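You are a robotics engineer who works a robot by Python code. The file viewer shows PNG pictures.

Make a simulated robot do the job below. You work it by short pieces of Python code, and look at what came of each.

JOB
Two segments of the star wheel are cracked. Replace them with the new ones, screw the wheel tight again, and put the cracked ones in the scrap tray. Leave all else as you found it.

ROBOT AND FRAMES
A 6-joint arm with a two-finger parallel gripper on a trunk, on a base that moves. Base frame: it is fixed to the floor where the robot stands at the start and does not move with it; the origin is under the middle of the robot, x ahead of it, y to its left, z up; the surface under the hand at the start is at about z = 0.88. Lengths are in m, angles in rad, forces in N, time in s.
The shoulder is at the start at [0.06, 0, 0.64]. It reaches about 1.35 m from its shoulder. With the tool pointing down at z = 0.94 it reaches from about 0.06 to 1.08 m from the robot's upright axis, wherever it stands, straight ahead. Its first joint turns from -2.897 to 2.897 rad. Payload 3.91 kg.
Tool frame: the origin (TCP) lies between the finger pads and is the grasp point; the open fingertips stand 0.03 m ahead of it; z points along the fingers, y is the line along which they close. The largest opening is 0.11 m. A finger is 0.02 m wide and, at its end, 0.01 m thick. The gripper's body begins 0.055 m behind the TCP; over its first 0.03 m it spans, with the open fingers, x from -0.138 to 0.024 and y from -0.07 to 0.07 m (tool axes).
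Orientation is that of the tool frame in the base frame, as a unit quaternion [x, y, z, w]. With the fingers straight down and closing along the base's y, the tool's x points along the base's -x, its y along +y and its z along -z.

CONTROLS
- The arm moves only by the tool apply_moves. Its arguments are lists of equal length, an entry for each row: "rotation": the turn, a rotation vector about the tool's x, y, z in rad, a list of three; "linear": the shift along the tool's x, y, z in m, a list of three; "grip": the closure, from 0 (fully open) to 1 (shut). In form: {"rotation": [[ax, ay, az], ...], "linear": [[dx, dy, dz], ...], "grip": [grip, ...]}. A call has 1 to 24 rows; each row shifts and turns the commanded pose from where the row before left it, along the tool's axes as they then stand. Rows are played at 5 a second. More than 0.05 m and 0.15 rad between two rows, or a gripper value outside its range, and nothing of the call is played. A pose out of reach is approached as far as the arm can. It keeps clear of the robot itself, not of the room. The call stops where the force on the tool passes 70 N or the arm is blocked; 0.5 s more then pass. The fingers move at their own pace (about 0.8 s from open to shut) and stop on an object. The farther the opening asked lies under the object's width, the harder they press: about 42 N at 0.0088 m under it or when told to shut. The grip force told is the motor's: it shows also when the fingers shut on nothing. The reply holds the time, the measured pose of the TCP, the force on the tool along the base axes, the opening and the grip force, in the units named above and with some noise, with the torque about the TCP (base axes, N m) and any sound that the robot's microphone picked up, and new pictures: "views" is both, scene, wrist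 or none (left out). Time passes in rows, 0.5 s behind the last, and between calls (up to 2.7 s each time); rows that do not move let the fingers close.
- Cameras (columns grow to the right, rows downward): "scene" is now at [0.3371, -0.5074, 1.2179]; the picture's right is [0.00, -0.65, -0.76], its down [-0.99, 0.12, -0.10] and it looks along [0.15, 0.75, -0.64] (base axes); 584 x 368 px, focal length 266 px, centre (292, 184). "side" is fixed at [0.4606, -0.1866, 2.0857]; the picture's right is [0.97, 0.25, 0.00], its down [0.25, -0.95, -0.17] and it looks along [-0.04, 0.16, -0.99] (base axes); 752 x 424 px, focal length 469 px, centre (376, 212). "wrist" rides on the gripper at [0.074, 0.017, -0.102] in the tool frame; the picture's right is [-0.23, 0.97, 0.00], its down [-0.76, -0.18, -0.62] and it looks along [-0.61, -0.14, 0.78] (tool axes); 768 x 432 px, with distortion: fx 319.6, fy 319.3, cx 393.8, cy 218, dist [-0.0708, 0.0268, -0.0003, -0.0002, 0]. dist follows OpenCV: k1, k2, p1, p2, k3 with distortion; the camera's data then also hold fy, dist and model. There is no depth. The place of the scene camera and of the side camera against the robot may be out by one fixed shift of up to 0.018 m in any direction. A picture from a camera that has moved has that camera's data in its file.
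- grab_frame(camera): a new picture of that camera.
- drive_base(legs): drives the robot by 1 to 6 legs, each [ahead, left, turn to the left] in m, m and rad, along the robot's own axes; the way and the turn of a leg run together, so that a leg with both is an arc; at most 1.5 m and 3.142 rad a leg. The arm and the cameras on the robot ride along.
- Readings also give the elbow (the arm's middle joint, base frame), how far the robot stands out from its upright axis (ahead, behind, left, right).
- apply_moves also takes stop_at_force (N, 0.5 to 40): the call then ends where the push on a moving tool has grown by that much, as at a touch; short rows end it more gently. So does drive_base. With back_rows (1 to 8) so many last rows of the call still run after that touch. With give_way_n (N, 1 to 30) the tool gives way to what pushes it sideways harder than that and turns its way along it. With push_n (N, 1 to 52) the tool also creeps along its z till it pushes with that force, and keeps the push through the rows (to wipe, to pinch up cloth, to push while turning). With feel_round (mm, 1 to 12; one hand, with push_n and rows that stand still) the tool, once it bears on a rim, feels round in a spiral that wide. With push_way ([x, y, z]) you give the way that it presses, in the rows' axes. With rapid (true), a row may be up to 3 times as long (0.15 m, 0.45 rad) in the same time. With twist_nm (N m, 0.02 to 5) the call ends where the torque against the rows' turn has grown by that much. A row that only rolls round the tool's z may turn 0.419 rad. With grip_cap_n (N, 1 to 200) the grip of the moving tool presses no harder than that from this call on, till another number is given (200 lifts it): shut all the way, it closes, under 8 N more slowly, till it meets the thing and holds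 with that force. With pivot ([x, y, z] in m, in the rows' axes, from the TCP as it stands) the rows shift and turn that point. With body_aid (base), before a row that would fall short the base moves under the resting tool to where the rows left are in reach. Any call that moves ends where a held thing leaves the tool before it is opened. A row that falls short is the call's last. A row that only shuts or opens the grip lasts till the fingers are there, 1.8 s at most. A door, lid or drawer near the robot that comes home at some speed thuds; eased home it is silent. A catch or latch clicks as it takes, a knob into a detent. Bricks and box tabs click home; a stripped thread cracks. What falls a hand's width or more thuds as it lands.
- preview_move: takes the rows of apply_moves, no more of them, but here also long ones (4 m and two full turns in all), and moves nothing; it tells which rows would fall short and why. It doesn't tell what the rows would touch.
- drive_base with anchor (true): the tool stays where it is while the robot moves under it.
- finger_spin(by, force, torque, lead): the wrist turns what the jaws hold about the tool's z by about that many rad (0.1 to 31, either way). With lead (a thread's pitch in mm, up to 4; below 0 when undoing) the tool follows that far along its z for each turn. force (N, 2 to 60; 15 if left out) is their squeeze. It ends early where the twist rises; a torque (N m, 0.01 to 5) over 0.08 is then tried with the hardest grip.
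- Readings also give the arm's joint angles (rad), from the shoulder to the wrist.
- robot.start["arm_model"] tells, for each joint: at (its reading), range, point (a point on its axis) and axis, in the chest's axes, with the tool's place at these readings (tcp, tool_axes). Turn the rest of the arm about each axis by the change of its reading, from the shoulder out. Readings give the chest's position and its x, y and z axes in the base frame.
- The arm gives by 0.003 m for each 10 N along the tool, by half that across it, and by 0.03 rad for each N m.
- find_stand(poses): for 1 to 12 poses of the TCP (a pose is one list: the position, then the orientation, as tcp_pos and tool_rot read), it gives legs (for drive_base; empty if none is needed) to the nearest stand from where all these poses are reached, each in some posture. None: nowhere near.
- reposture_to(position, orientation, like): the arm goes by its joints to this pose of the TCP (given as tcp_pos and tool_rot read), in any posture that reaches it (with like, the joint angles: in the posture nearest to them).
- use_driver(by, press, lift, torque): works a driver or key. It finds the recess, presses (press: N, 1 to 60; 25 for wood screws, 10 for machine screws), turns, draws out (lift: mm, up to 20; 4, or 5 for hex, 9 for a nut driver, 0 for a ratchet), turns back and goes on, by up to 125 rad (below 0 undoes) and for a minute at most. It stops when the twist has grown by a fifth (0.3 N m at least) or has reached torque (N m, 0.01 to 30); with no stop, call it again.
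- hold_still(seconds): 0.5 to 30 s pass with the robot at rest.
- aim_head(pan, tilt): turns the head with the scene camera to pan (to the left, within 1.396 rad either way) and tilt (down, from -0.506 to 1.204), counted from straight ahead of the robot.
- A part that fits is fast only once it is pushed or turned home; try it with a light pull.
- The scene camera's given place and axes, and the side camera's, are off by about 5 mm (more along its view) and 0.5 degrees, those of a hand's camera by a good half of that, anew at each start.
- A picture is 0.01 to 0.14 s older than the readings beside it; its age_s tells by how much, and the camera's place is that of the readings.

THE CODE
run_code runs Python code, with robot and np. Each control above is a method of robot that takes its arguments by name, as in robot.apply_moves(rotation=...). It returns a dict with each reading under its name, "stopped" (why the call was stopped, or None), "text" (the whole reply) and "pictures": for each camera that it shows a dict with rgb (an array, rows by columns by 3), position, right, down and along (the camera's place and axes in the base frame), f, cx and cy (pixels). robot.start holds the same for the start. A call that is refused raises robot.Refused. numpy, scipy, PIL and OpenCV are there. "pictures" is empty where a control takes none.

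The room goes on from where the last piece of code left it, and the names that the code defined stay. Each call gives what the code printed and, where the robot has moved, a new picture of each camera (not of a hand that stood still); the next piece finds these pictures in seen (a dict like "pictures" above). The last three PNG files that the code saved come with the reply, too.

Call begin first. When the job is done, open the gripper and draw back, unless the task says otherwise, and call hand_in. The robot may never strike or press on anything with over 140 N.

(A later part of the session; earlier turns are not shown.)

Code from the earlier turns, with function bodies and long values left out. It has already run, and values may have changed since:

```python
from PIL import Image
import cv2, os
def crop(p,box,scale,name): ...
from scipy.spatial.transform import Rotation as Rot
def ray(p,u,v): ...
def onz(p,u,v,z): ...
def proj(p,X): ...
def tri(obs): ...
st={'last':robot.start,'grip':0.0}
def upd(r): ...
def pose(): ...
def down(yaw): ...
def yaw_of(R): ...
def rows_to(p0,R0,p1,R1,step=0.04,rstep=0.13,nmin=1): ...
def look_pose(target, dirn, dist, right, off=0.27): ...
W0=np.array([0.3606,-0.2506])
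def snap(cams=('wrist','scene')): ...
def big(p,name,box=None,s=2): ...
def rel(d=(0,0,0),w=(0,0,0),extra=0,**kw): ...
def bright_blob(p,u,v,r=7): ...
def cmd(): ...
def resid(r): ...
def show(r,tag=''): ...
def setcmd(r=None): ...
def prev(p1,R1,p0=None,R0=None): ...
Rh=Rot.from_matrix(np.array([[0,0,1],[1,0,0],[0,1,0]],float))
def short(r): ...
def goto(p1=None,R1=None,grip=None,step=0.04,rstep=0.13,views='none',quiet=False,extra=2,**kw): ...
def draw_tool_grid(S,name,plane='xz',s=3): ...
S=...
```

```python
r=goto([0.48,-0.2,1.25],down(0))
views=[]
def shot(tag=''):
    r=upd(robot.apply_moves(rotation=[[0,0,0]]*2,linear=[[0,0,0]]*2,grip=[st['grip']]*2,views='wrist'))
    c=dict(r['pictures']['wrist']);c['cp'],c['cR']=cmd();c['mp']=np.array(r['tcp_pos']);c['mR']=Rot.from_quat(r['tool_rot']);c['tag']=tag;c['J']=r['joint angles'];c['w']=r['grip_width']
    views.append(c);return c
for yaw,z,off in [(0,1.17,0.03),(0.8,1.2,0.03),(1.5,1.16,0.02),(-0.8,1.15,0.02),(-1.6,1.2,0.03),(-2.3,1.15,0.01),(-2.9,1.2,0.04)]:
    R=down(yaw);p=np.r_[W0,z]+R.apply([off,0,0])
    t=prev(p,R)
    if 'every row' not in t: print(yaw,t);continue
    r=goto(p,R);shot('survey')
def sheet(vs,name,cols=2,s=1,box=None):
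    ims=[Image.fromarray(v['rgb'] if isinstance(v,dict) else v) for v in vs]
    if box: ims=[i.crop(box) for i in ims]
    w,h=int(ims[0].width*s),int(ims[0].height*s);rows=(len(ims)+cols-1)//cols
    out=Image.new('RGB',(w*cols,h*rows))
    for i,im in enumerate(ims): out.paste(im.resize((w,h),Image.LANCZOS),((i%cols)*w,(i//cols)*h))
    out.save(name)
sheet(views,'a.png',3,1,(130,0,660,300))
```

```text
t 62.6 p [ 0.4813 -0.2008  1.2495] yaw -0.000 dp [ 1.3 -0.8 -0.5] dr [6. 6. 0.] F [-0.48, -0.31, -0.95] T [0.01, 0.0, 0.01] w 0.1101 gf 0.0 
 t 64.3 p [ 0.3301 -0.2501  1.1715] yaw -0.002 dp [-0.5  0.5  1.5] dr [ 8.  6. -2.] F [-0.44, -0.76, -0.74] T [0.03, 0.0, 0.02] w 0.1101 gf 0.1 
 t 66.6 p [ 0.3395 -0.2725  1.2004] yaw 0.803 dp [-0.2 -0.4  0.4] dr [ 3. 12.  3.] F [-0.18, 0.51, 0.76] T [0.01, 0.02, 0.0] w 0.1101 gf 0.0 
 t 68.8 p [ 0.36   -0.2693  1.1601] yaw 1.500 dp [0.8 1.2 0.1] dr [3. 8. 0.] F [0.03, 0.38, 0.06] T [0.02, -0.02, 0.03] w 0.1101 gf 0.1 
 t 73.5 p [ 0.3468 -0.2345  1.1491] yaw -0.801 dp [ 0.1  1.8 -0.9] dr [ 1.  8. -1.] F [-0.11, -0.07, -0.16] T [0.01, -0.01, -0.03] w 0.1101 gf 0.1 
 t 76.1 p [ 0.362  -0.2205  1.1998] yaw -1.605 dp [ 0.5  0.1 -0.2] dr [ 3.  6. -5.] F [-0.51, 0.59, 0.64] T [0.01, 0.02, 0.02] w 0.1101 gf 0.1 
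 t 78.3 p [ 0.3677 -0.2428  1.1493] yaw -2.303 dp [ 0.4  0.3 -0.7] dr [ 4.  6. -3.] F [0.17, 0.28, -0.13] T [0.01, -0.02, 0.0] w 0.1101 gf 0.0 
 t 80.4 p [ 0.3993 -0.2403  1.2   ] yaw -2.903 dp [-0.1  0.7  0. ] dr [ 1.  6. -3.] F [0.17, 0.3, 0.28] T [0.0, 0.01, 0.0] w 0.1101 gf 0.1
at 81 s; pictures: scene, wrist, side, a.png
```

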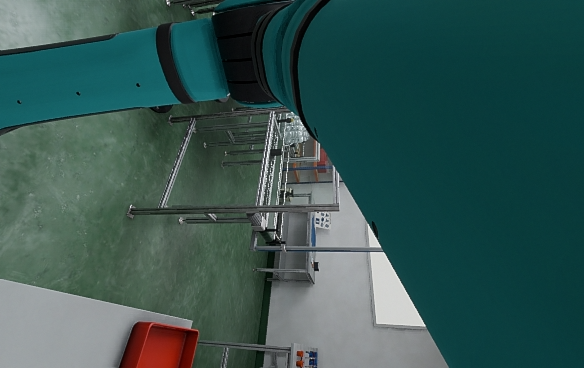

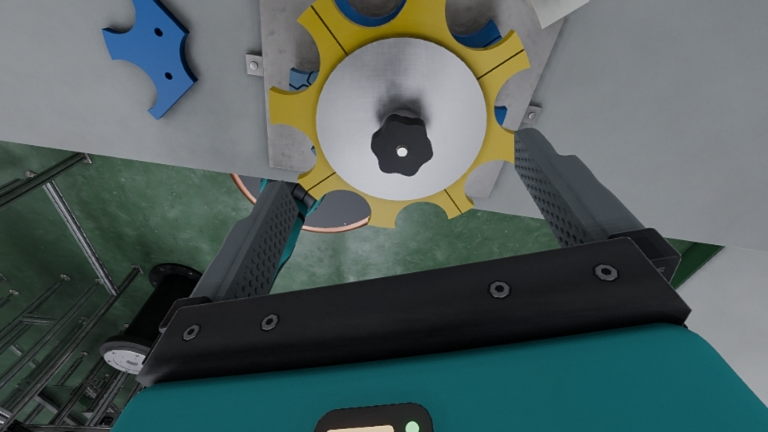

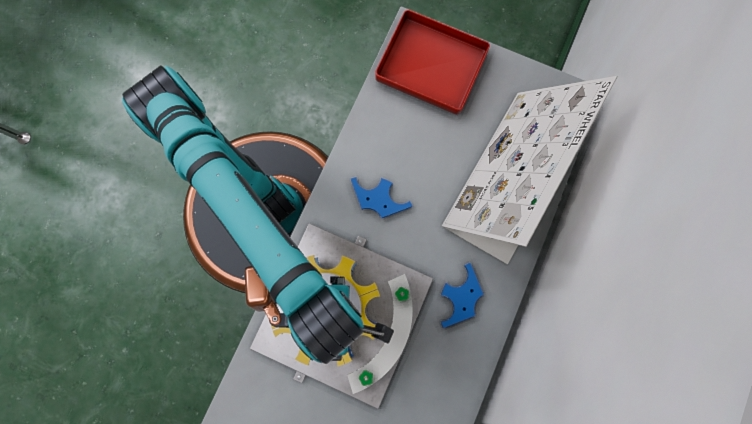

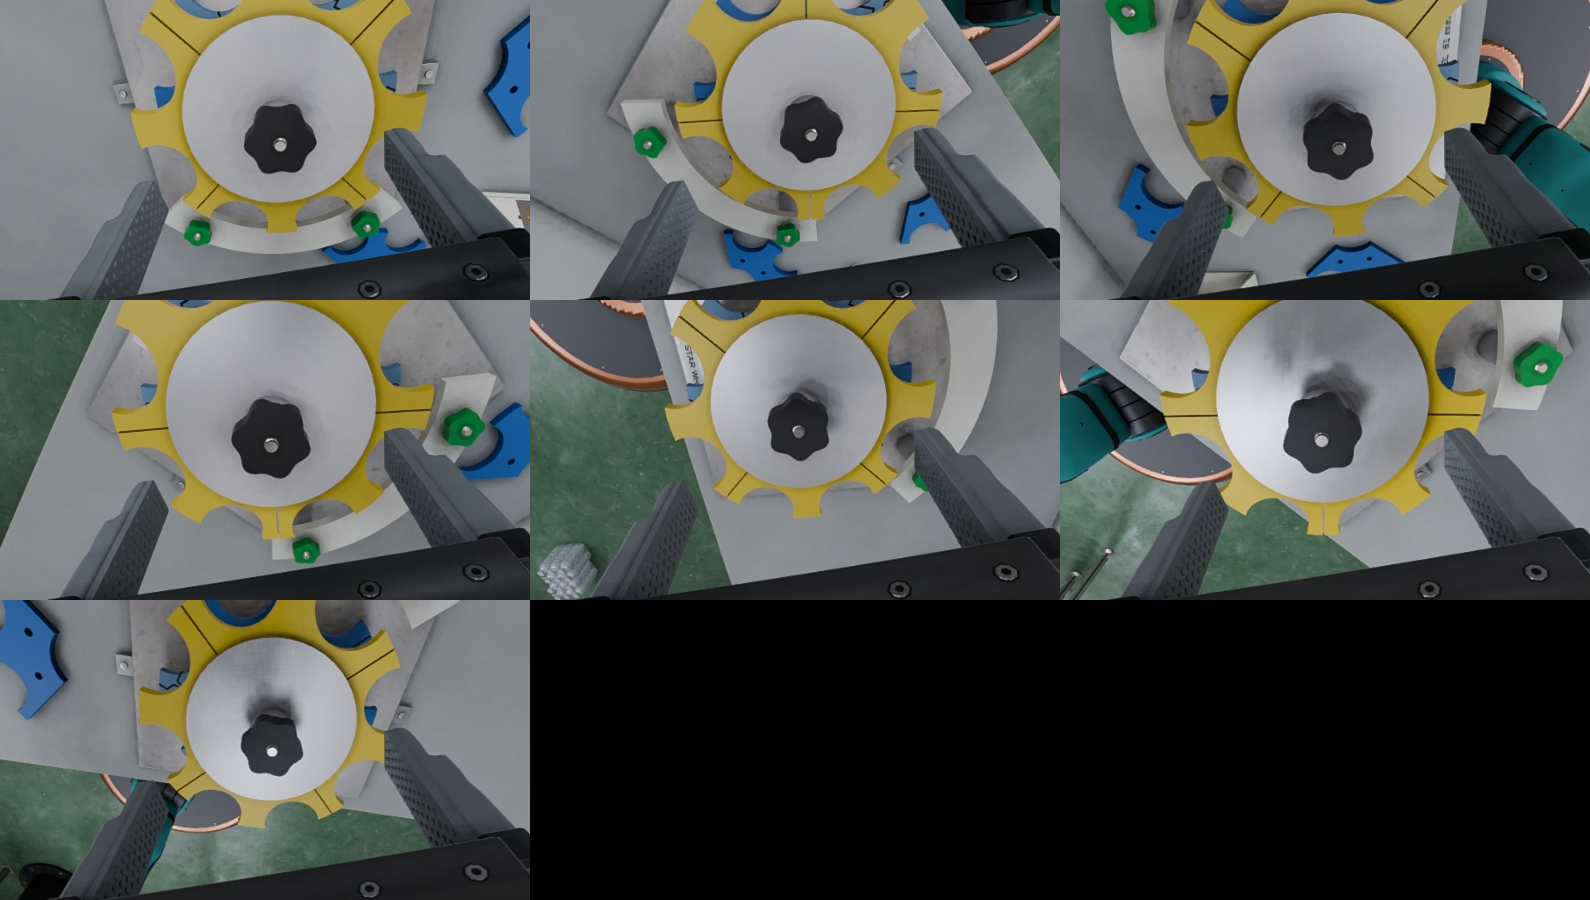

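```python
def resync(n=8,verbose=True):
    a=np.array(st['res'][-n:]);m=a.mean(0)
    st['cp']=st['cp']+m[:3];st['cR']=Rot.from_rotvec(m[3:])*st['cR'];st['res']=[]
    if verbose: print('resync',len(a),(m*1000).round(2),'sd',(a.std(0)*1000).round(2))
    return m
m=resync(7)
for v in views:
    v['cp']=v['cp']+m[:3]; v['cR']=Rot.from_rotvec(m[3:])*v['cR']
for yaw,z,off,lat in [(-2.6,1.22,0.07,0.05),(-1.9,1.12,0.08,-0.03),(-1.2,1.23,0.07,-0.06),(-0.4,1.11,0.09,0.03),(0.4,1.12,0.07,-0.04),(1.2,1.22,0.08,0.06),(1.6,1.11,0.08,0.0)]:
    R=down(yaw);p=np.r_[W0,z]+R.apply([off,lat,0])
    t=prev(p,R)
    if 'every row' not in t: print(yaw,t);continue
    r=goto(p,R);shot('survey')
sheet(views[7:],'a.png',3,1,(130,0,660,300))
def rect(p,c,z,half=0.15,res=0.0003,yaw=0):
    n=int(2*half/res);a=(np.arange(n)-n/2+0.5)*res
    xx,yy=np.meshgrid(a,-a);cs,sn=np.cos(yaw),np.sin(yaw)
    X=np.stack([c[0]+cs*xx-sn*yy,c[1]+sn*xx+cs*yy,np.full_like(xx,z)],-1).reshape(-1,3)
    uv=proj(p,X).reshape(n,n,2).astype(np.float32)
    return cv2.remap(p['rgb'],uv[...,0],uv[...,1],cv2.INTER_CUBIC)
Image.fromarray(rect(views[7],W0,1.005)).save('b.png')
Image.fromarray(rect(views[9],W0,1.005)).save('c.png')
```

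```text
resync 7 [ 0.15  0.62  0.03  3.41  7.54 -1.54] sd [0.43 0.66 0.73 2.1  2.2  2.32]
 t 82.2 p [ 0.4459 -0.2582  1.2197] yaw -2.597 dp [-0.5 -0.8 -0.3] dr [ 1. -2.  3.] F [0.16, 0.13, 0.35] T [0.03, 0.0, 0.0] w 0.1101 gf 0.2 
 t 84.3 p [ 0.3592 -0.1668  1.1189] yaw -1.899 dp [ 1.1 -1.6 -1.1] dr [0. 0. 1.] F [-0.26, 0.8, -0.67] T [0.01, -0.04, -0.04] w 0.1101 gf 0.0 
 t 87.1 p [ 0.2786 -0.207   1.2283] yaw -1.198 dp [-0.7  0.1 -1.7] dr [-1. -4.  2.] F [-0.14, -0.04, 0.44] T [0.01, 0.0, 0.0] w 0.1101 gf 0.0 
 t 89.6 p [ 0.2898 -0.1886  1.1084] yaw -0.397 dp [ 0.4 -0.7 -1.6] dr [-2. -2.  3.] F [0.23, -0.24, -0.8] T [-0.01, 0.0, 0.0] w 0.1101 gf 0.1 
 t 92.1 p [ 0.3122 -0.316   1.1183] yaw 0.403 dp [ 0.5 -1.3 -1.7] dr [-2. -2.  3.] F [-0.22, -0.5, 0.25] T [0.01, -0.01, -0.01] w 0.1101 gf 0.0 
 t 94.7 p [ 0.2762 -0.3043  1.2191] yaw 1.201 dp [ 0.5 -0.9 -0.9] dr [-2. -1.  1.] F [-0.13, 0.26, 0.51] T [0.0, -0.01, 0.0] w 0.1101 gf 0.0 
 t 97.0 p [ 0.362  -0.3304  1.1079] yaw 1.602 dp [-0.9  0.2 -2.1] dr [-1.  1.  2.] F [0.87, -0.27, -0.59] T [-0.01, 0.0, 0.03] w 0.1101 gf 0.0
at 98 s; pictures: scene, wrist, side, a.png, b.png, c.png
```

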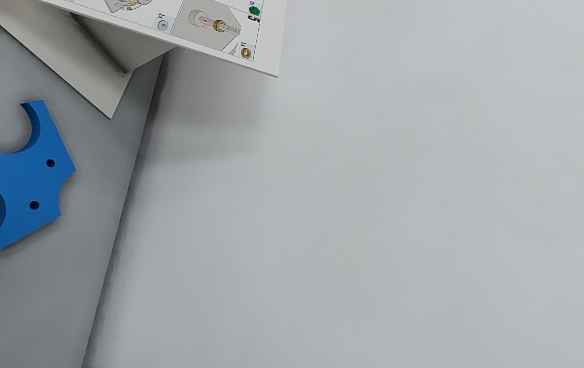

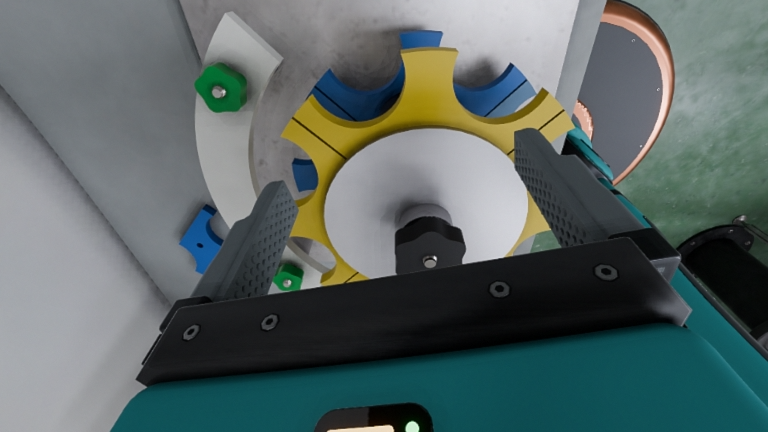

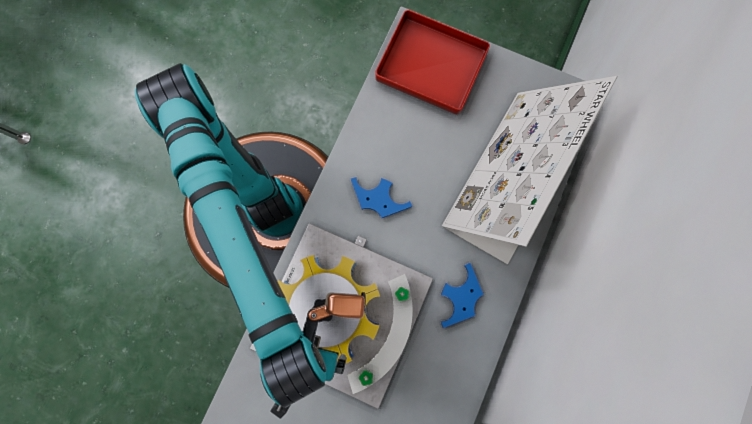

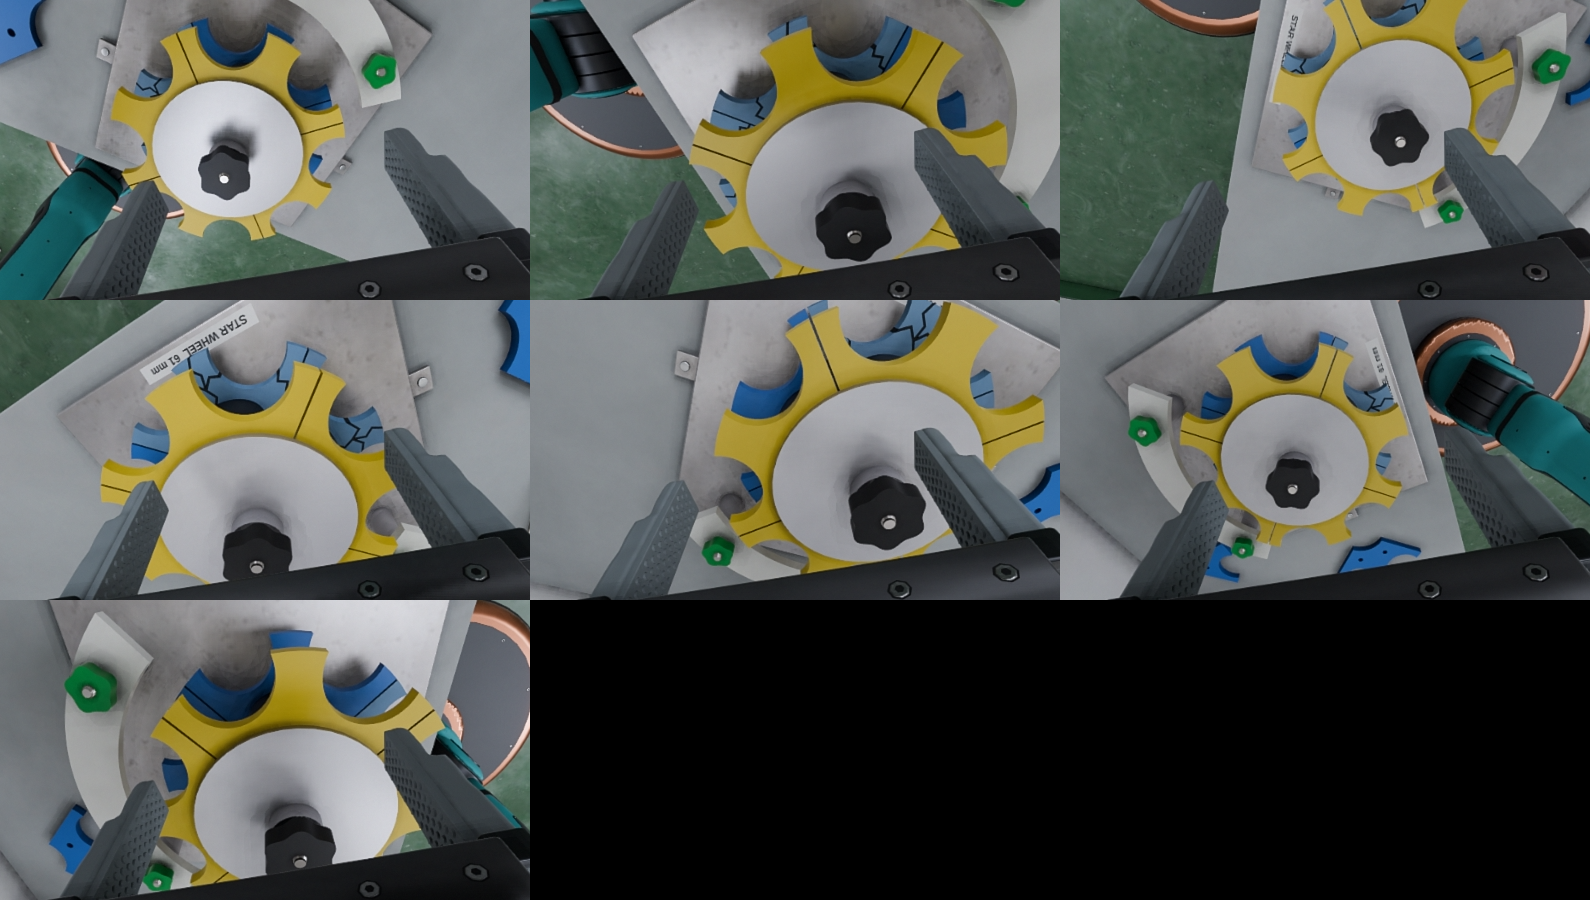

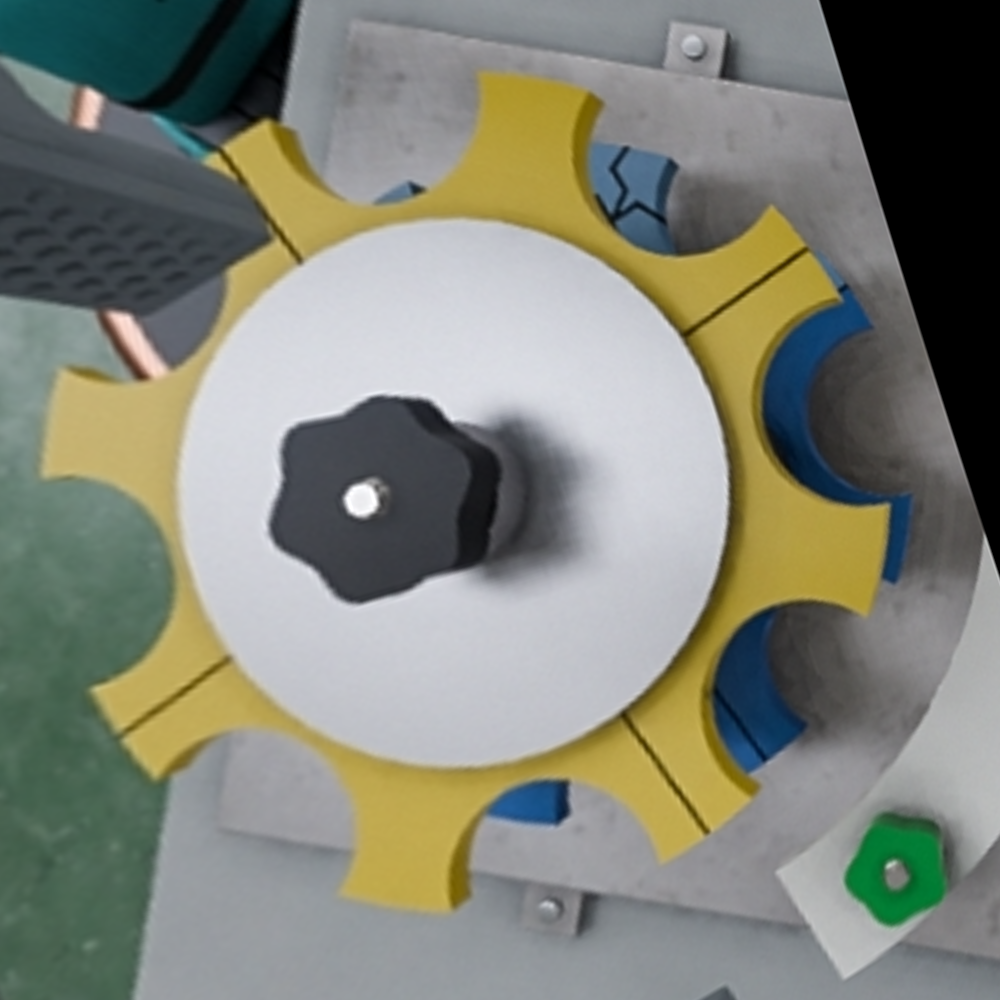

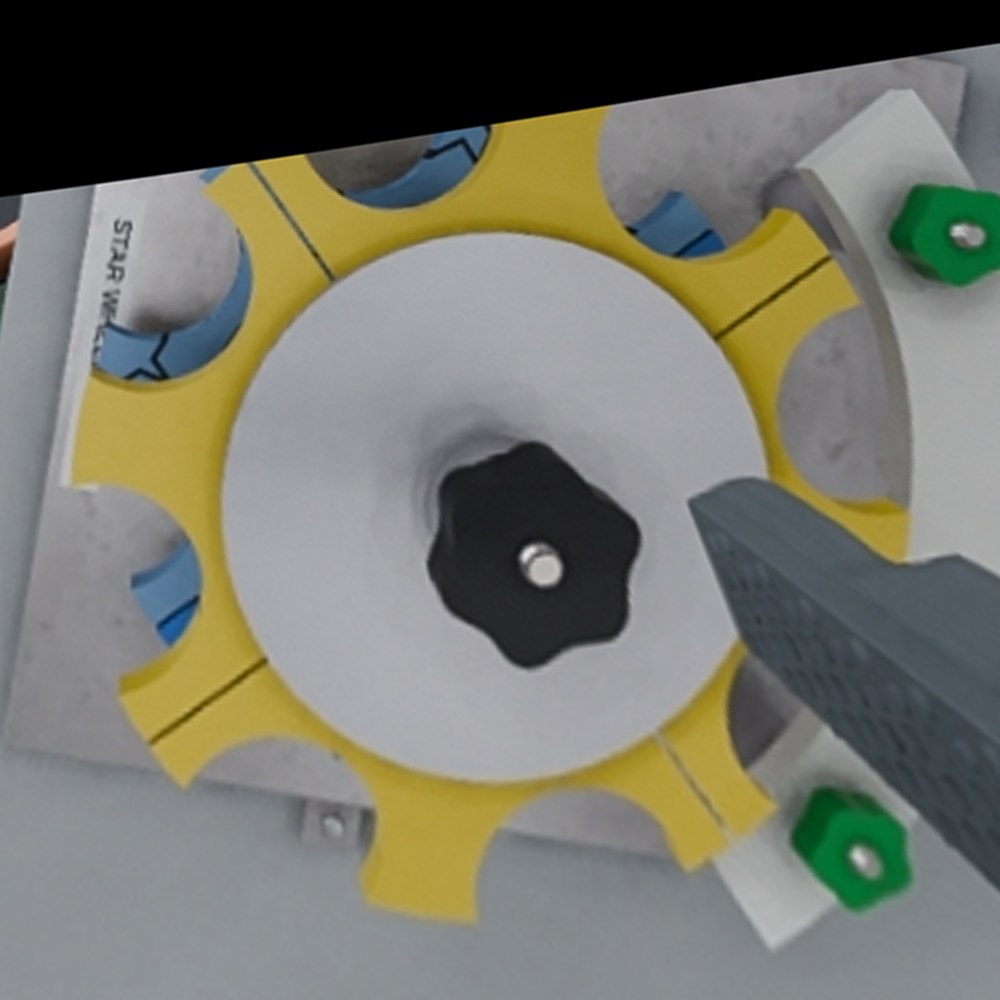

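```python
from scipy.optimize import least_squares
from scipy.ndimage import map_coordinates, gaussian_filter
def camR(c):
    M=np.stack([c['right'],c['down'],c['along']],1);U,_,Vt=np.linalg.svd(M);return Rot.from_matrix(U@Vt)
mp_=np.array([v['mR'].inv().apply(v['position']-v['mp']) for v in views]);mr_=Rot.concatenate([v['mR'].inv()*camR(v) for v in views])
M0p=mp_.mean(0);M0R=mr_.mean();print(M0p,mp_.std(0),M0R.as_matrix(),(M0R.inv()*mr_).as_rotvec().std(0))
for v in views:
    Rc=camR(v)*M0R.inv();pc=v['position']-Rc.apply(M0p)
    print(((pc-v['cp'])*1000).round(1),((v['mp']-v['cp'])*1000).round(1),((Rc*v['cR'].inv()).as_rotvec()*1000).round(1),((v['mR']*v['cR'].inv()).as_rotvec()*1000).round(1))
def handpose(v):
    Rc=camR(v)*M0R.inv();pc=v['position']-Rc.apply(M0p)
    return (pc+v['mp'])/2,Rot.concatenate([Rc,v['mR']]).mean([2,1])
INTR={k:views[0][k] for k in('f','fy','cx','cy','dist')}
def mkcam(hp,hR,mount,rgb=None):
    R=hR*M0R*Rot.from_rotvec(mount[3:6]);M=R.as_matrix()
    d=dict(INTR);d.update(position=hp+hR.apply(M0p+mount[:3]),right=M[:,0],down=M[:,1],along=M[:,2],rgb=rgb);return d
def yel(rgb):
    a=rgb.astype(float);return (a[...,0]+a[...,1])/2-a[...,2]
def star_outline(Ro,Rp,rp,nt=5,npk=14):
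    # points and outward normals of an 8-pocket star, tooth centred on angle 0
    b=np.arccos((Ro**2+Rp**2-rp**2)/(2*Ro*Rp)); g=np.arccos((Rp**2+rp**2-Ro**2)/(2*Rp*rp))
    P=[];N=[]
    for k in range(8):
        h=np.pi/8-b
        for t in np.array([-0.75,-0.5,-0.28,0.28,0.5,0.75])*h:
            a=k*np.pi/4+t;P.append([Ro*np.cos(a),Ro*np.sin(a)]);N.append([np.cos(a),np.sin(a)])
        a=k*np.pi/4+np.pi/8;c=Rp*np.array([np.cos(a),np.sin(a)])
        for t in np.linspace(-0.92,0.92,npk)*g:
            d=-np.array([np.cos(a+t),np.sin(a+t)]);P.append(c+rp*d);N.append(-d)
    return np.array(P),np.array(N)
def rot2(a): return np.array([[np.cos(a),-np.sin(a)],[np.sin(a),np.cos(a)]])
def find_edges(img,uv,nrm,rad,sign,mincon):
    s=np.arange(-rad-2,rad+2.01,0.25)
    pts=uv[:,None,:]+s[None,:,None]*nrm[:,None,:]
    pr=map_coordinates(img,[pts[...,1],pts[...,0]],order=1,mode='nearest')
    k=np.exp(-0.5*(np.arange(-8,9)*0.25/0.7)**2)*np.arange(-8,9);k=k/np.abs(k).sum()*2
    g=np.stack([np.correlate(q,k,'valid') for q in pr]); g=np.abs(g) if sign==0 else g*sign
    i=g.argmax(1);ok=(i>0)&(i<g.shape[1]-1);i=np.clip(i,1,g.shape[1]-2);ar=np.arange(len(i))
    a,b,c=g[ar,i-1],g[ar,i],g[ar,i+1];off=0.5*(a-c)/np.minimum(a-2*b+c,-1e-9)
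    t=s[8:-8][i]+np.clip(off,-1,1)*0.25
    H,W=img.shape;e=uv+t[:,None]*nrm
    ok&=(b>mincon)&(e[:,0]>3)&(e[:,0]<W-4)&(e[:,1]>3)&(e[:,1]<H-4)
    return e,ok
gm=np.zeros((432,768),np.uint8)
cv2.fillPoly(gm,[np.array([[120,432],[128,370],[168,295],[188,290],[228,218],[245,208],[266,176],[290,176],[304,210],[276,286],[552,240],[508,172],[509,125],[540,123],[560,148],[582,150],[648,222],[688,250],[700,320],[768,390],[768,432]])],1)
def free(e,mask): return mask[np.clip(e[:,1].round().astype(int),0,431),np.clip(e[:,0].round().astype(int),0,767)]==0
def wheel_pts(g,campos,top=None):
    cx,cy,zt,th0,Ro,Rp,rp,th,Rd,zd=g[:10]
    P,N=star_outline(Ro,Rp,rp);R=rot2(th0);P=P@R.T+[cx,cy];N=N@R.T
    a=np.linspace(0,2*np.pi,48,endpoint=False);Nd=np.stack([np.cos(a),np.sin(a)],1);Pd=Nd*Rd+[cx,cy]
    isd=np.r_[np.zeros(len(P),bool),np.ones(len(Pd),bool)];P=np.r_[P,Pd];N=np.r_[N,Nd]
    if top is None: top=((campos[:2]-P)*N).sum(1)<0
    z=np.where(isd,zd,np.where(top,zt,zt-th))
    return np.c_[P,z],np.c_[N,np.zeros(len(N))],top,isd
g=np.array([0.3565,-0.2495,1.012,np.radians(-9.5),0.122,0.117,0.031,0.010,0.078,1.017])
def overlay(cam,X,name=None,s=3,box=None,col=(255,0,0),im=None):
    if im is None: im=cv2.resize(cam['rgb'],None,fx=s,fy=s,interpolation=cv2.INTER_CUBIC)
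    for u in (proj(cam,X) if X.shape[1]==3 else X):
        if abs(u).max()<5000: cv2.circle(im,(int(round((u[0]+0.5)*s*8-4)),int(round((u[1]+0.5)*s*8-4))),10,col,-1,cv2.LINE_AA,3)
    if name:
        I=Image.fromarray(im)
        if box: I=I.crop([b*s for b in box])
        I.save(name)
    return im
for i,nm in [(7,'a.png'),(9,'b.png'),(13,'c.png')]:
    cam=mkcam(*handpose(views[i]),np.zeros(6),views[i]['rgb']);overlay(cam,wheel_pts(g,cam['position'])[0],nm,3,(200,0,620,290))
```

```text
[ 0.0739  0.017  -0.1015] [0.0012 0.0007 0.0007] [[-0.2272 -0.7613 -0.6073]
 [ 0.9739 -0.1775 -0.1417]
 [ 0.     -0.6236  0.7817]] [0.001  0.0014 0.0015]
[1.6 0.1 1.9] [-0.7 -0.   1.6] [0.  1.2 1. ] [ 2.6  0.5 -0.5]
[0.5 0.4 0.5] [-0.6 -0.8  0.5] [-1.   4.3  1.1] [-2.6  5.9  0.8]
[-0.3  1.8  1.2] [0.7 0.7 0.2] [ 0.4 -0.1  0.4] [ 1.1 -0.6  0.2]
[-0.1  1.9 -0.2] [-0.1  1.  -0.7] [-2.2  1.2  0.1] [-2.1  0.6  0.4]
[ 0.7  0.  -0.6] [ 0.4 -0.4 -0.1] [ 0.9 -2.6  1.8] [ 0.9 -0.5 -0.4]
[-0.5 -0.3 -0.1] [-0.  -0.6 -0.7] [ 0.3 -1.5  1.4] [ 0.4 -1.4  3.1]
[ 0.6  1.3 -1.5] [-0.4  0.2 -0.1] [-1.  -6.9 -2.2] [-1.7 -5.3 -1.5]
[-0.9 -1.4 -1. ] [-0.5 -0.9 -0.4] [-0.  -1.5 -0.3] [0.  0.  1.3]
[ 0.5 -0.2 -0.4] [ 1.4 -1.5 -0.9] [ 0.2 -1.8  0.7] [ 1.2 -1.6 -1.8]
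[-0.8  0.2 -2. ] [ 0.6 -1.5 -1.6] [-1.  -4.3  2.9] [-0.6 -4.4  1.8]
[-0.6  0.9 -0.4] [ 0.4 -0.9 -1.4] [-1.8 -0.7  2.7] [-2.4 -1.6  1.3]
[ 0.7 -1.3 -2. ] [ 0.6 -1.2 -1.9] [-3.2 -1.2  2.3] [-2.  -0.4  2.6]
[ 0.7 -0.5 -1.8] [ 0.5 -1.  -1. ] [ 2.   3.2 -1.5] [-1.1  1.7  1. ]
[-0.9  0.9 -2.5] [-1.   0.2 -2.1] [-1.6 -3.1 -0.1] [-1.4 -1.4  1.9]
at 98 s; pictures: a.png, b.png, c.png
```

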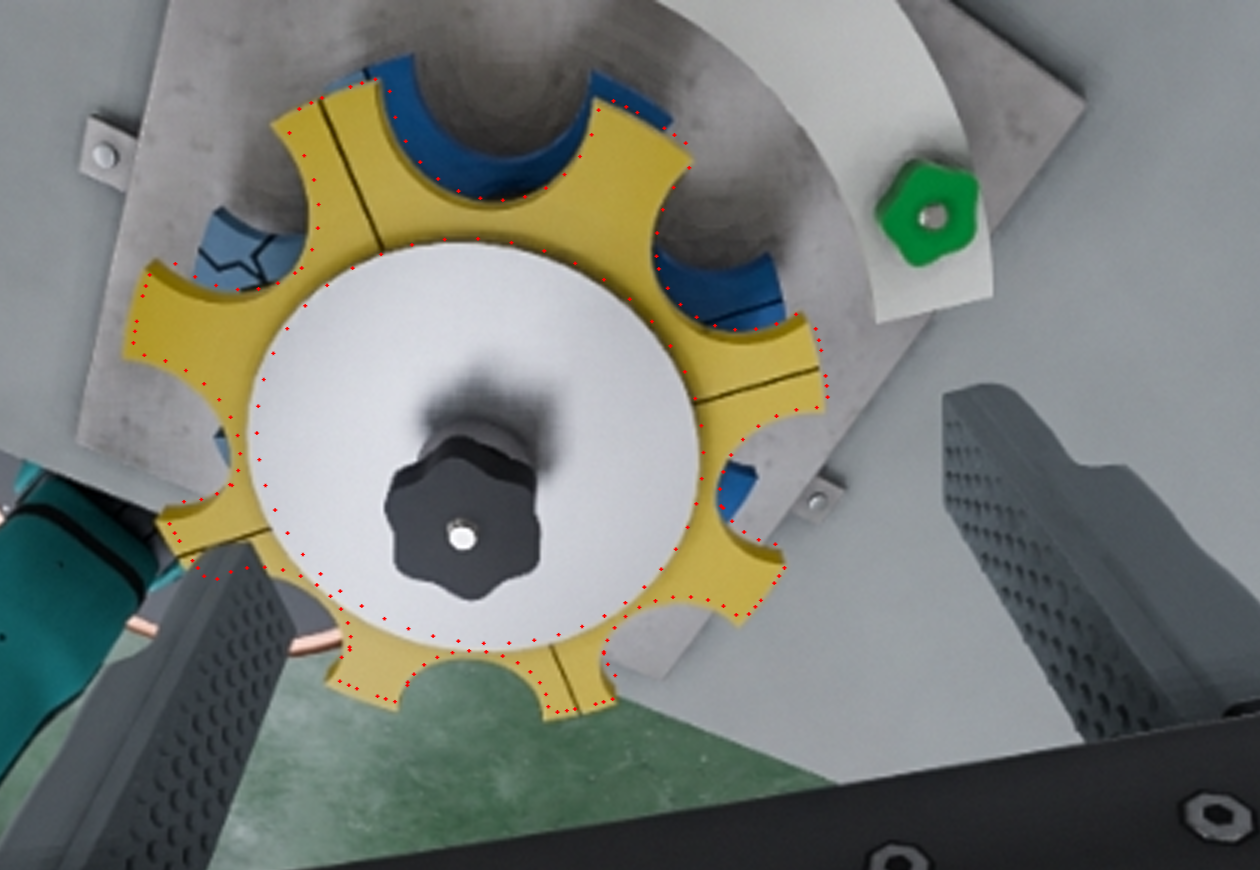

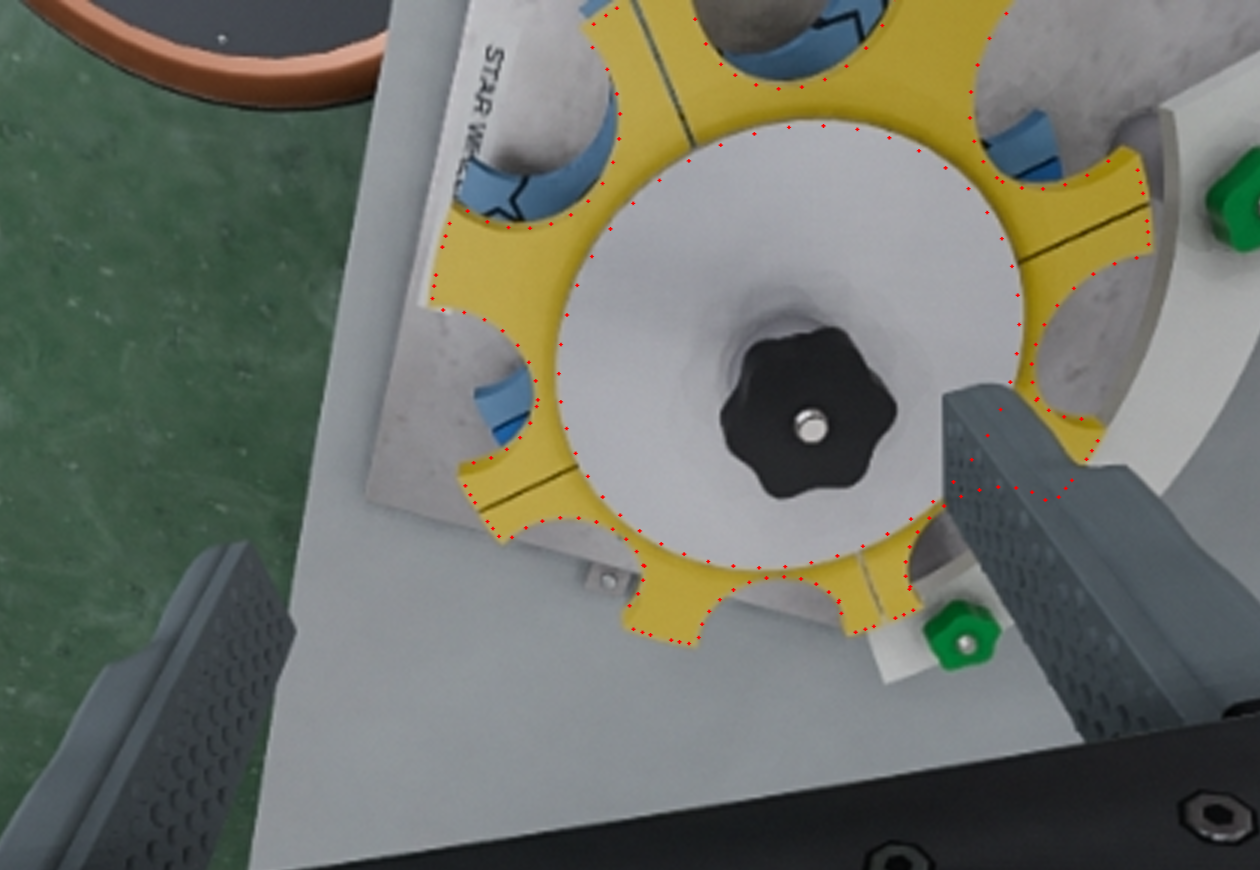

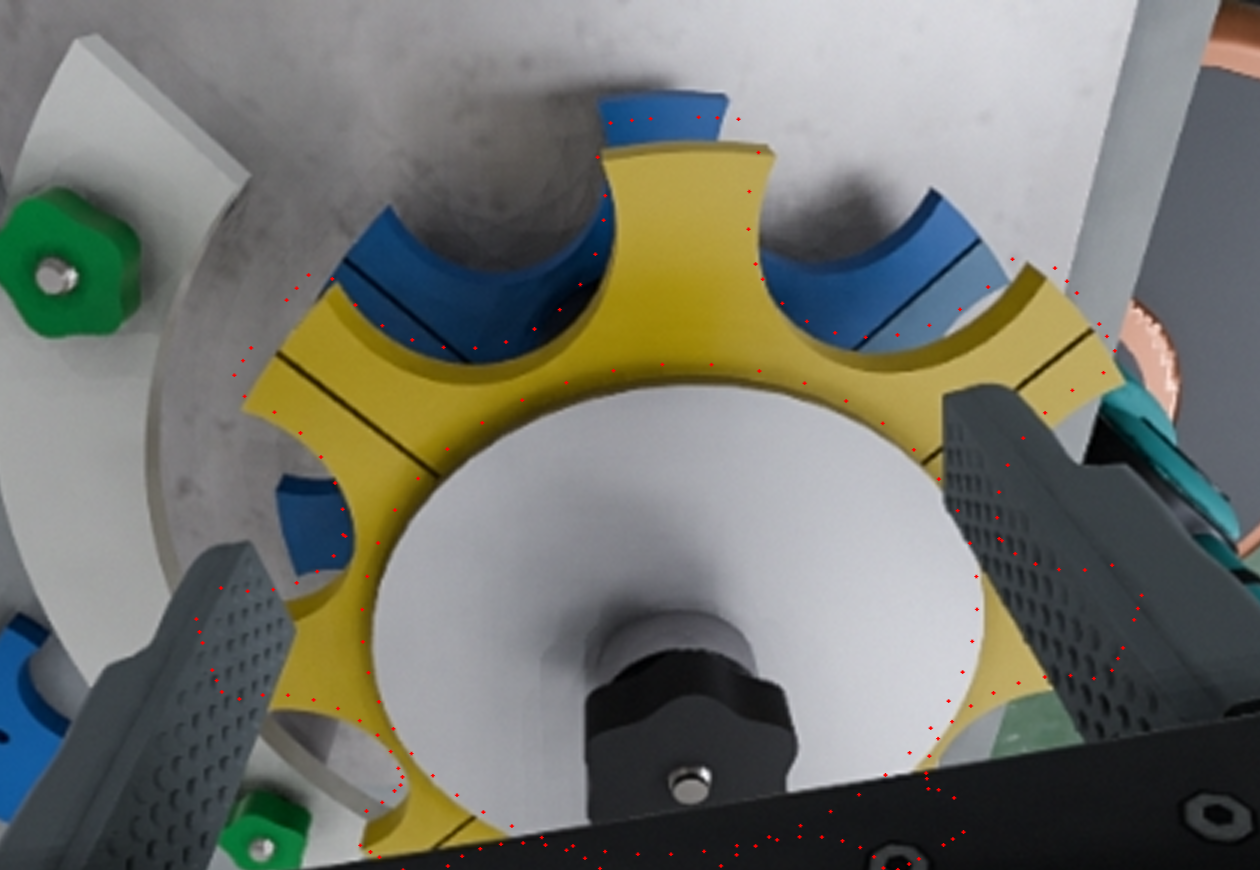

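```python
SV=views[:14];HP=[handpose(v) for v in SV];YI=[yel(v['rgb']) for v in SV]
def unpack(x): return x[:10],x[10:16],x[16:].reshape(-1,6)
def camof(i,mount,dv): return mkcam(HP[i][0]+dv[i,:3],Rot.from_rotvec(dv[i,3:])*HP[i][1],mount,SV[i]['rgb'])
x=np.r_[g,np.zeros(6),np.zeros(6*len(SV))]
for it,rad in enumerate([10,10,6,4,2,2]):
    gg,mount,dv=unpack(x);M=[]
    for i in range(len(SV)):
        cam=camof(i,mount,dv);X,N,top,isd=wheel_pts(gg,cam['position'])
        uv=proj(cam,X);T=np.c_[-N[:,1],N[:,0],N[:,2]];t=proj(cam,X+1e-4*T)-uv;nn=np.c_[t[:,1],-t[:,0]];nn/=np.linalg.norm(nn,axis=1)[:,None]
        nn*=np.sign(((proj(cam,X+1e-4*N)-uv)*nn).sum(1))[:,None]
        nn[isd]*=-1
        e,ok=find_edges(YI[i],uv,nn,rad,-1,20);ok&=free(e,gm)&free(uv,gm)&(top|~isd)
        M.append((e,nn,ok,top))
    def f(x):
        gg,mount,dv=unpack(x);out=[]
        for i,(e,nn,ok,top) in enumerate(M):
            cam=camof(i,mount,dv);X=wheel_pts(gg,None,top)[0]
            d=((proj(cam,X[ok])-e[ok])*nn[ok]).sum(1)/0.5
            out.append(np.sign(d)*np.sqrt(2*np.log1p(d*d/2)) if rad<8 else np.sign(d)*np.sqrt(2*(np.sqrt(1+d*d)-1)))
        out+=[(dv[:,:3]/0.0006).ravel(),(dv[:,3:]/0.0012).ravel(),mount[:3]/0.004,mount[3:]/0.007]
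        return np.concatenate(out)
    s=least_squares(f,x,x_scale=1e-3,max_nfev=12);x=s.x
    gg,mount,dv=unpack(x);print(it,sum(m[2].sum() for m in M),round(s.cost),gg,mount*1000)
cov=np.linalg.inv(s.jac.T@s.jac);print('sd',np.sqrt(np.diag(cov))[:16]*1000)
print((dv*1000).round(1))
G=gg.copy();MOUNT=mount.copy()
for i,nm in [(7,'a.png'),(10,'b.png'),(13,'c.png')]:
    cam=camof(i,mount,dv);overlay(cam,wheel_pts(gg,cam['position'])[0],nm,3,(200,0,620,290))
```

```text
0 2018 347 [ 0.3563 -0.2453  1.0076 -0.1674  0.1249  0.1202  0.0316  0.0114  0.0803  1.0134] [ 3.6822 -1.3058 -0.0509  4.6319  2.014   2.6894]
1 2056 150 [ 0.3563 -0.2453  1.0075 -0.168   0.125   0.1202  0.0318  0.0115  0.0803  1.0133] [ 3.8012 -1.0613  0.0423  4.1659  1.3064  2.8916]
2 2057 146 [ 0.3563 -0.2453  1.0075 -0.168   0.125   0.1202  0.0318  0.0116  0.0803  1.0133] [ 3.8139 -1.0712  0.0439  4.135   1.3424  2.9035]
3 2058 146 [ 0.3563 -0.2453  1.0075 -0.1679  0.125   0.1202  0.0318  0.0116  0.0803  1.0133] [ 3.8105 -1.0738  0.0444  4.1456  1.3487  2.9001]
4 2058 146 [ 0.3563 -0.2453  1.0075 -0.1679  0.125   0.1202  0.0318  0.0116  0.0803  1.0133] [ 3.8105 -1.0738  0.0444  4.1456  1.3488  2.9   ]
5 2058 146 [ 0.3563 -0.2453  1.0075 -0.1679  0.125   0.1202  0.0318  0.0116  0.0803  1.0133] [ 3.8105 -1.0738  0.0444  4.1456  1.3487  2.9   ]
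sd [0.1763 0.1752 4.0308 3.6464 0.3618 0.35   0.102  0.1607 0.2367 4.0294 0.4476 0.522  3.9708 0.6802 2.3239 2.8809]
[[ 0.4 -0.2 -0.7 -0.6 -0.2  0.7]
 [ 0.1 -0.2  0.6 -0.2 -0.3  0.8]
 [-0.7 -0.7  0.3 -0.2 -0.2 -1.1]
 [ 0.4 -0.5  0.1 -0.1 -0.3  0.5]
 [-0.4  0.2 -0.  -0.3 -0.  -1. ]
 [-0.1  0.6  0.1 -0.2 -0.4 -0. ]
 [-0.5 -0.3 -0.3 -0.5  0.1  0.6]
 [ 0.4  0.   0.1  0.  -0.9  0.1]
 [-0.5  0.1 -0.6  0.1  0.6 -0.3]
 [ 0.4  0.5  0.1  0.5 -0.5  0.2]
 [ 0.1  0.  -0.6  0.1 -0.1 -0.5]
 [ 0.1  0.7  0.3  0.5 -0.1  0.1]
 [ 0.  -0.1  0.2 -0.4 -0.3  0.5]
 [ 0.3 -0.1  0.6  0.1 -0.4 -0.4]]
at 98 s; pictures: a.png, b.png, c.png
```

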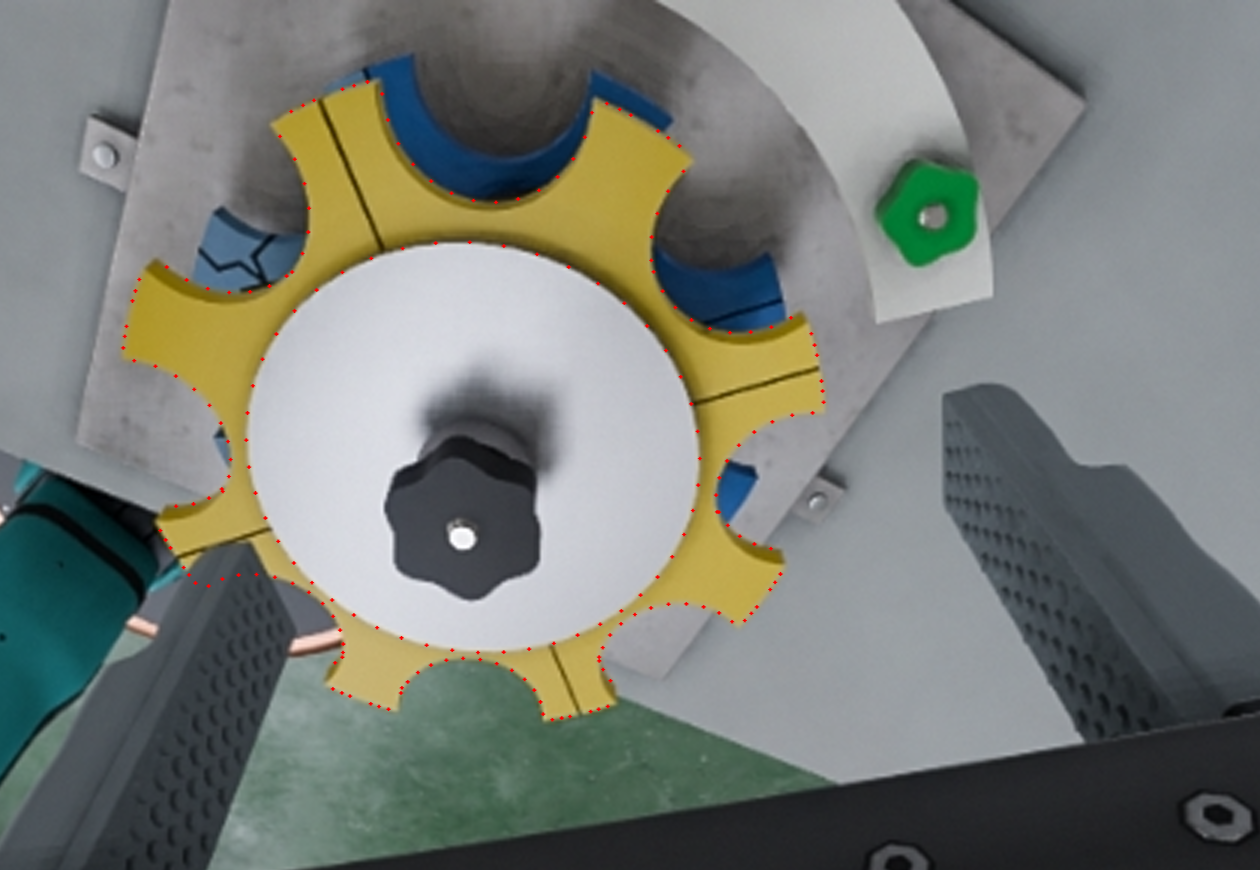

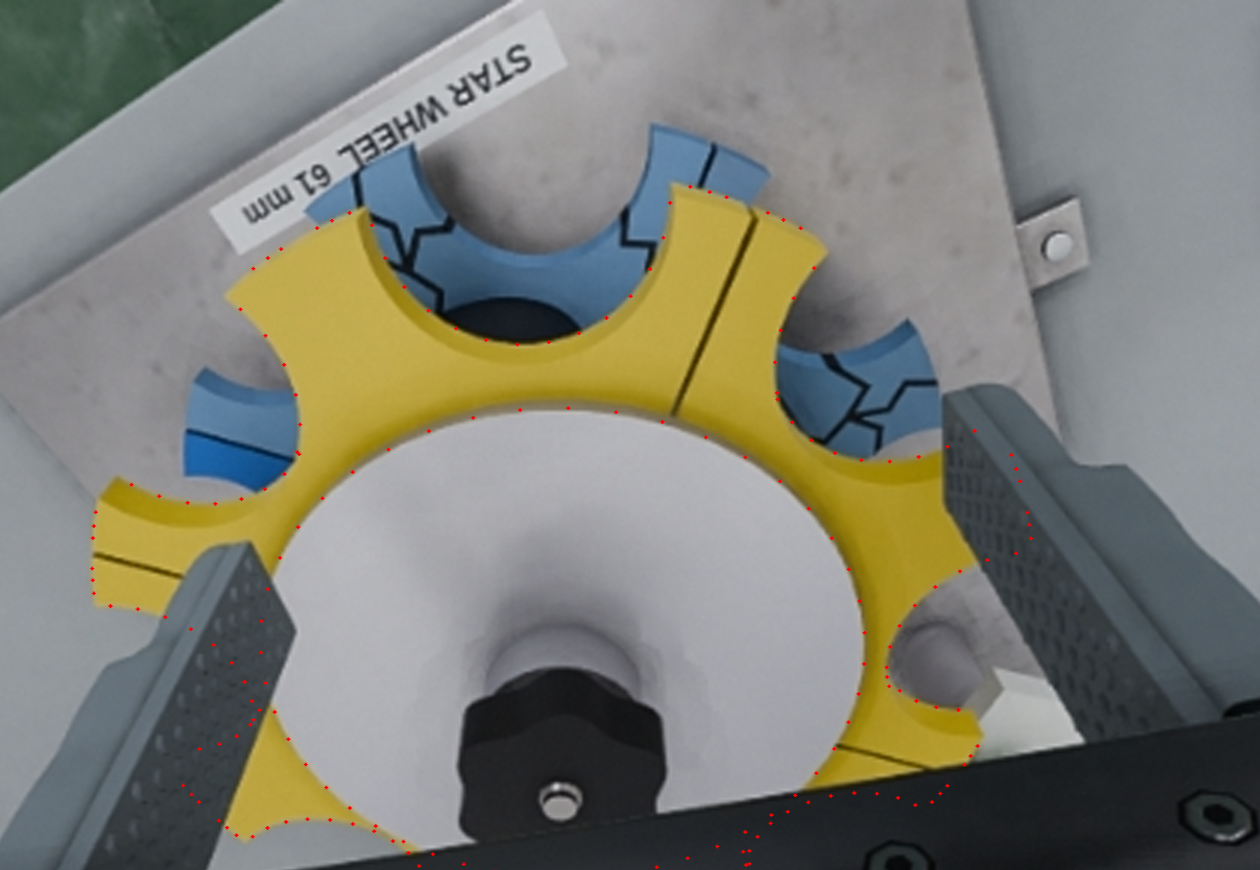

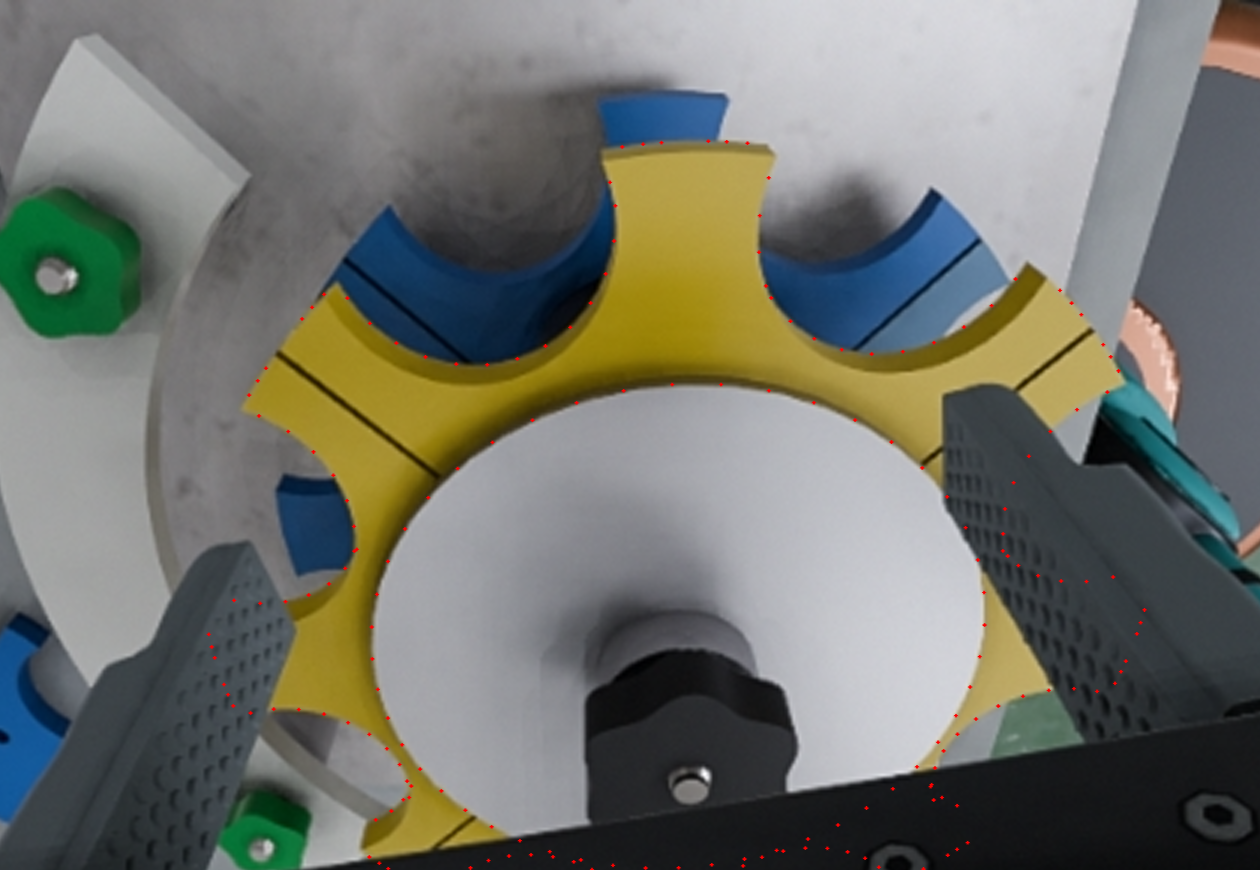

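```python
W0=G[:2].copy()
r=goto([0.36,-0.33,1.2],down(1.2),quiet=True)
n0=len(views)
for az,el,dist,roll in [(1.4,0.5,0.33,0),(0.5,0.6,0.33,0),(-0.3,0.55,0.33,0),(-1.3,0.5,0.34,0),(-1.7,1.2,0.3,0.4),(0.0,1.5,0.3,-0.0)]:
    d=np.array([np.cos(az)*np.cos(el),np.sin(az)*np.cos(el),-np.sin(el)]);rt=np.array([-np.sin(az),np.cos(az),0])
    rt=Rot.from_rotvec(d*roll).apply(rt)
    p1,R1=look_pose([*W0,1.0],d,dist,rt,off=0.28)
    t=prev(p1,R1);print(p1,R1.apply([0,0,1]),t)
```

```text
[ 0.3277 -0.4093  1.1264] [ 0.1061  0.6182 -0.7788] would fall short: row 2, 3 (row 2: the arm would meet the robot's body; short by 0.006 m and 0.035 rad; no clear posture reaches the last pose from here; it does with the base -0.141 m ahead and -0.141 to the left; it does with the tool turned by [-0.332, -0.297, -0.279] rad about the base axes; with body_aid the robot looks for a place from which the rows are in reach)
[ 0.2219 -0.3183  1.1424] [ 0.4793  0.2624 -0.8375] every row is in reach
[ 0.2036 -0.1976  1.1346] [ 0.5615 -0.1732 -0.8092] every row is in reach
[ 0.3098 -0.0763  1.1312] [ 0.1683 -0.6043 -0.7788] every row is in reach
[ 0.3495 -0.2069  1.1751] [ 0.1474 -0.0256 -0.9887] every row is in reach
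[ 0.3749 -0.2449  1.1785] [-0.3164  0.0005 -0.9486] every row is in reach
at 99 s; pictures: scene, wrist, side
```

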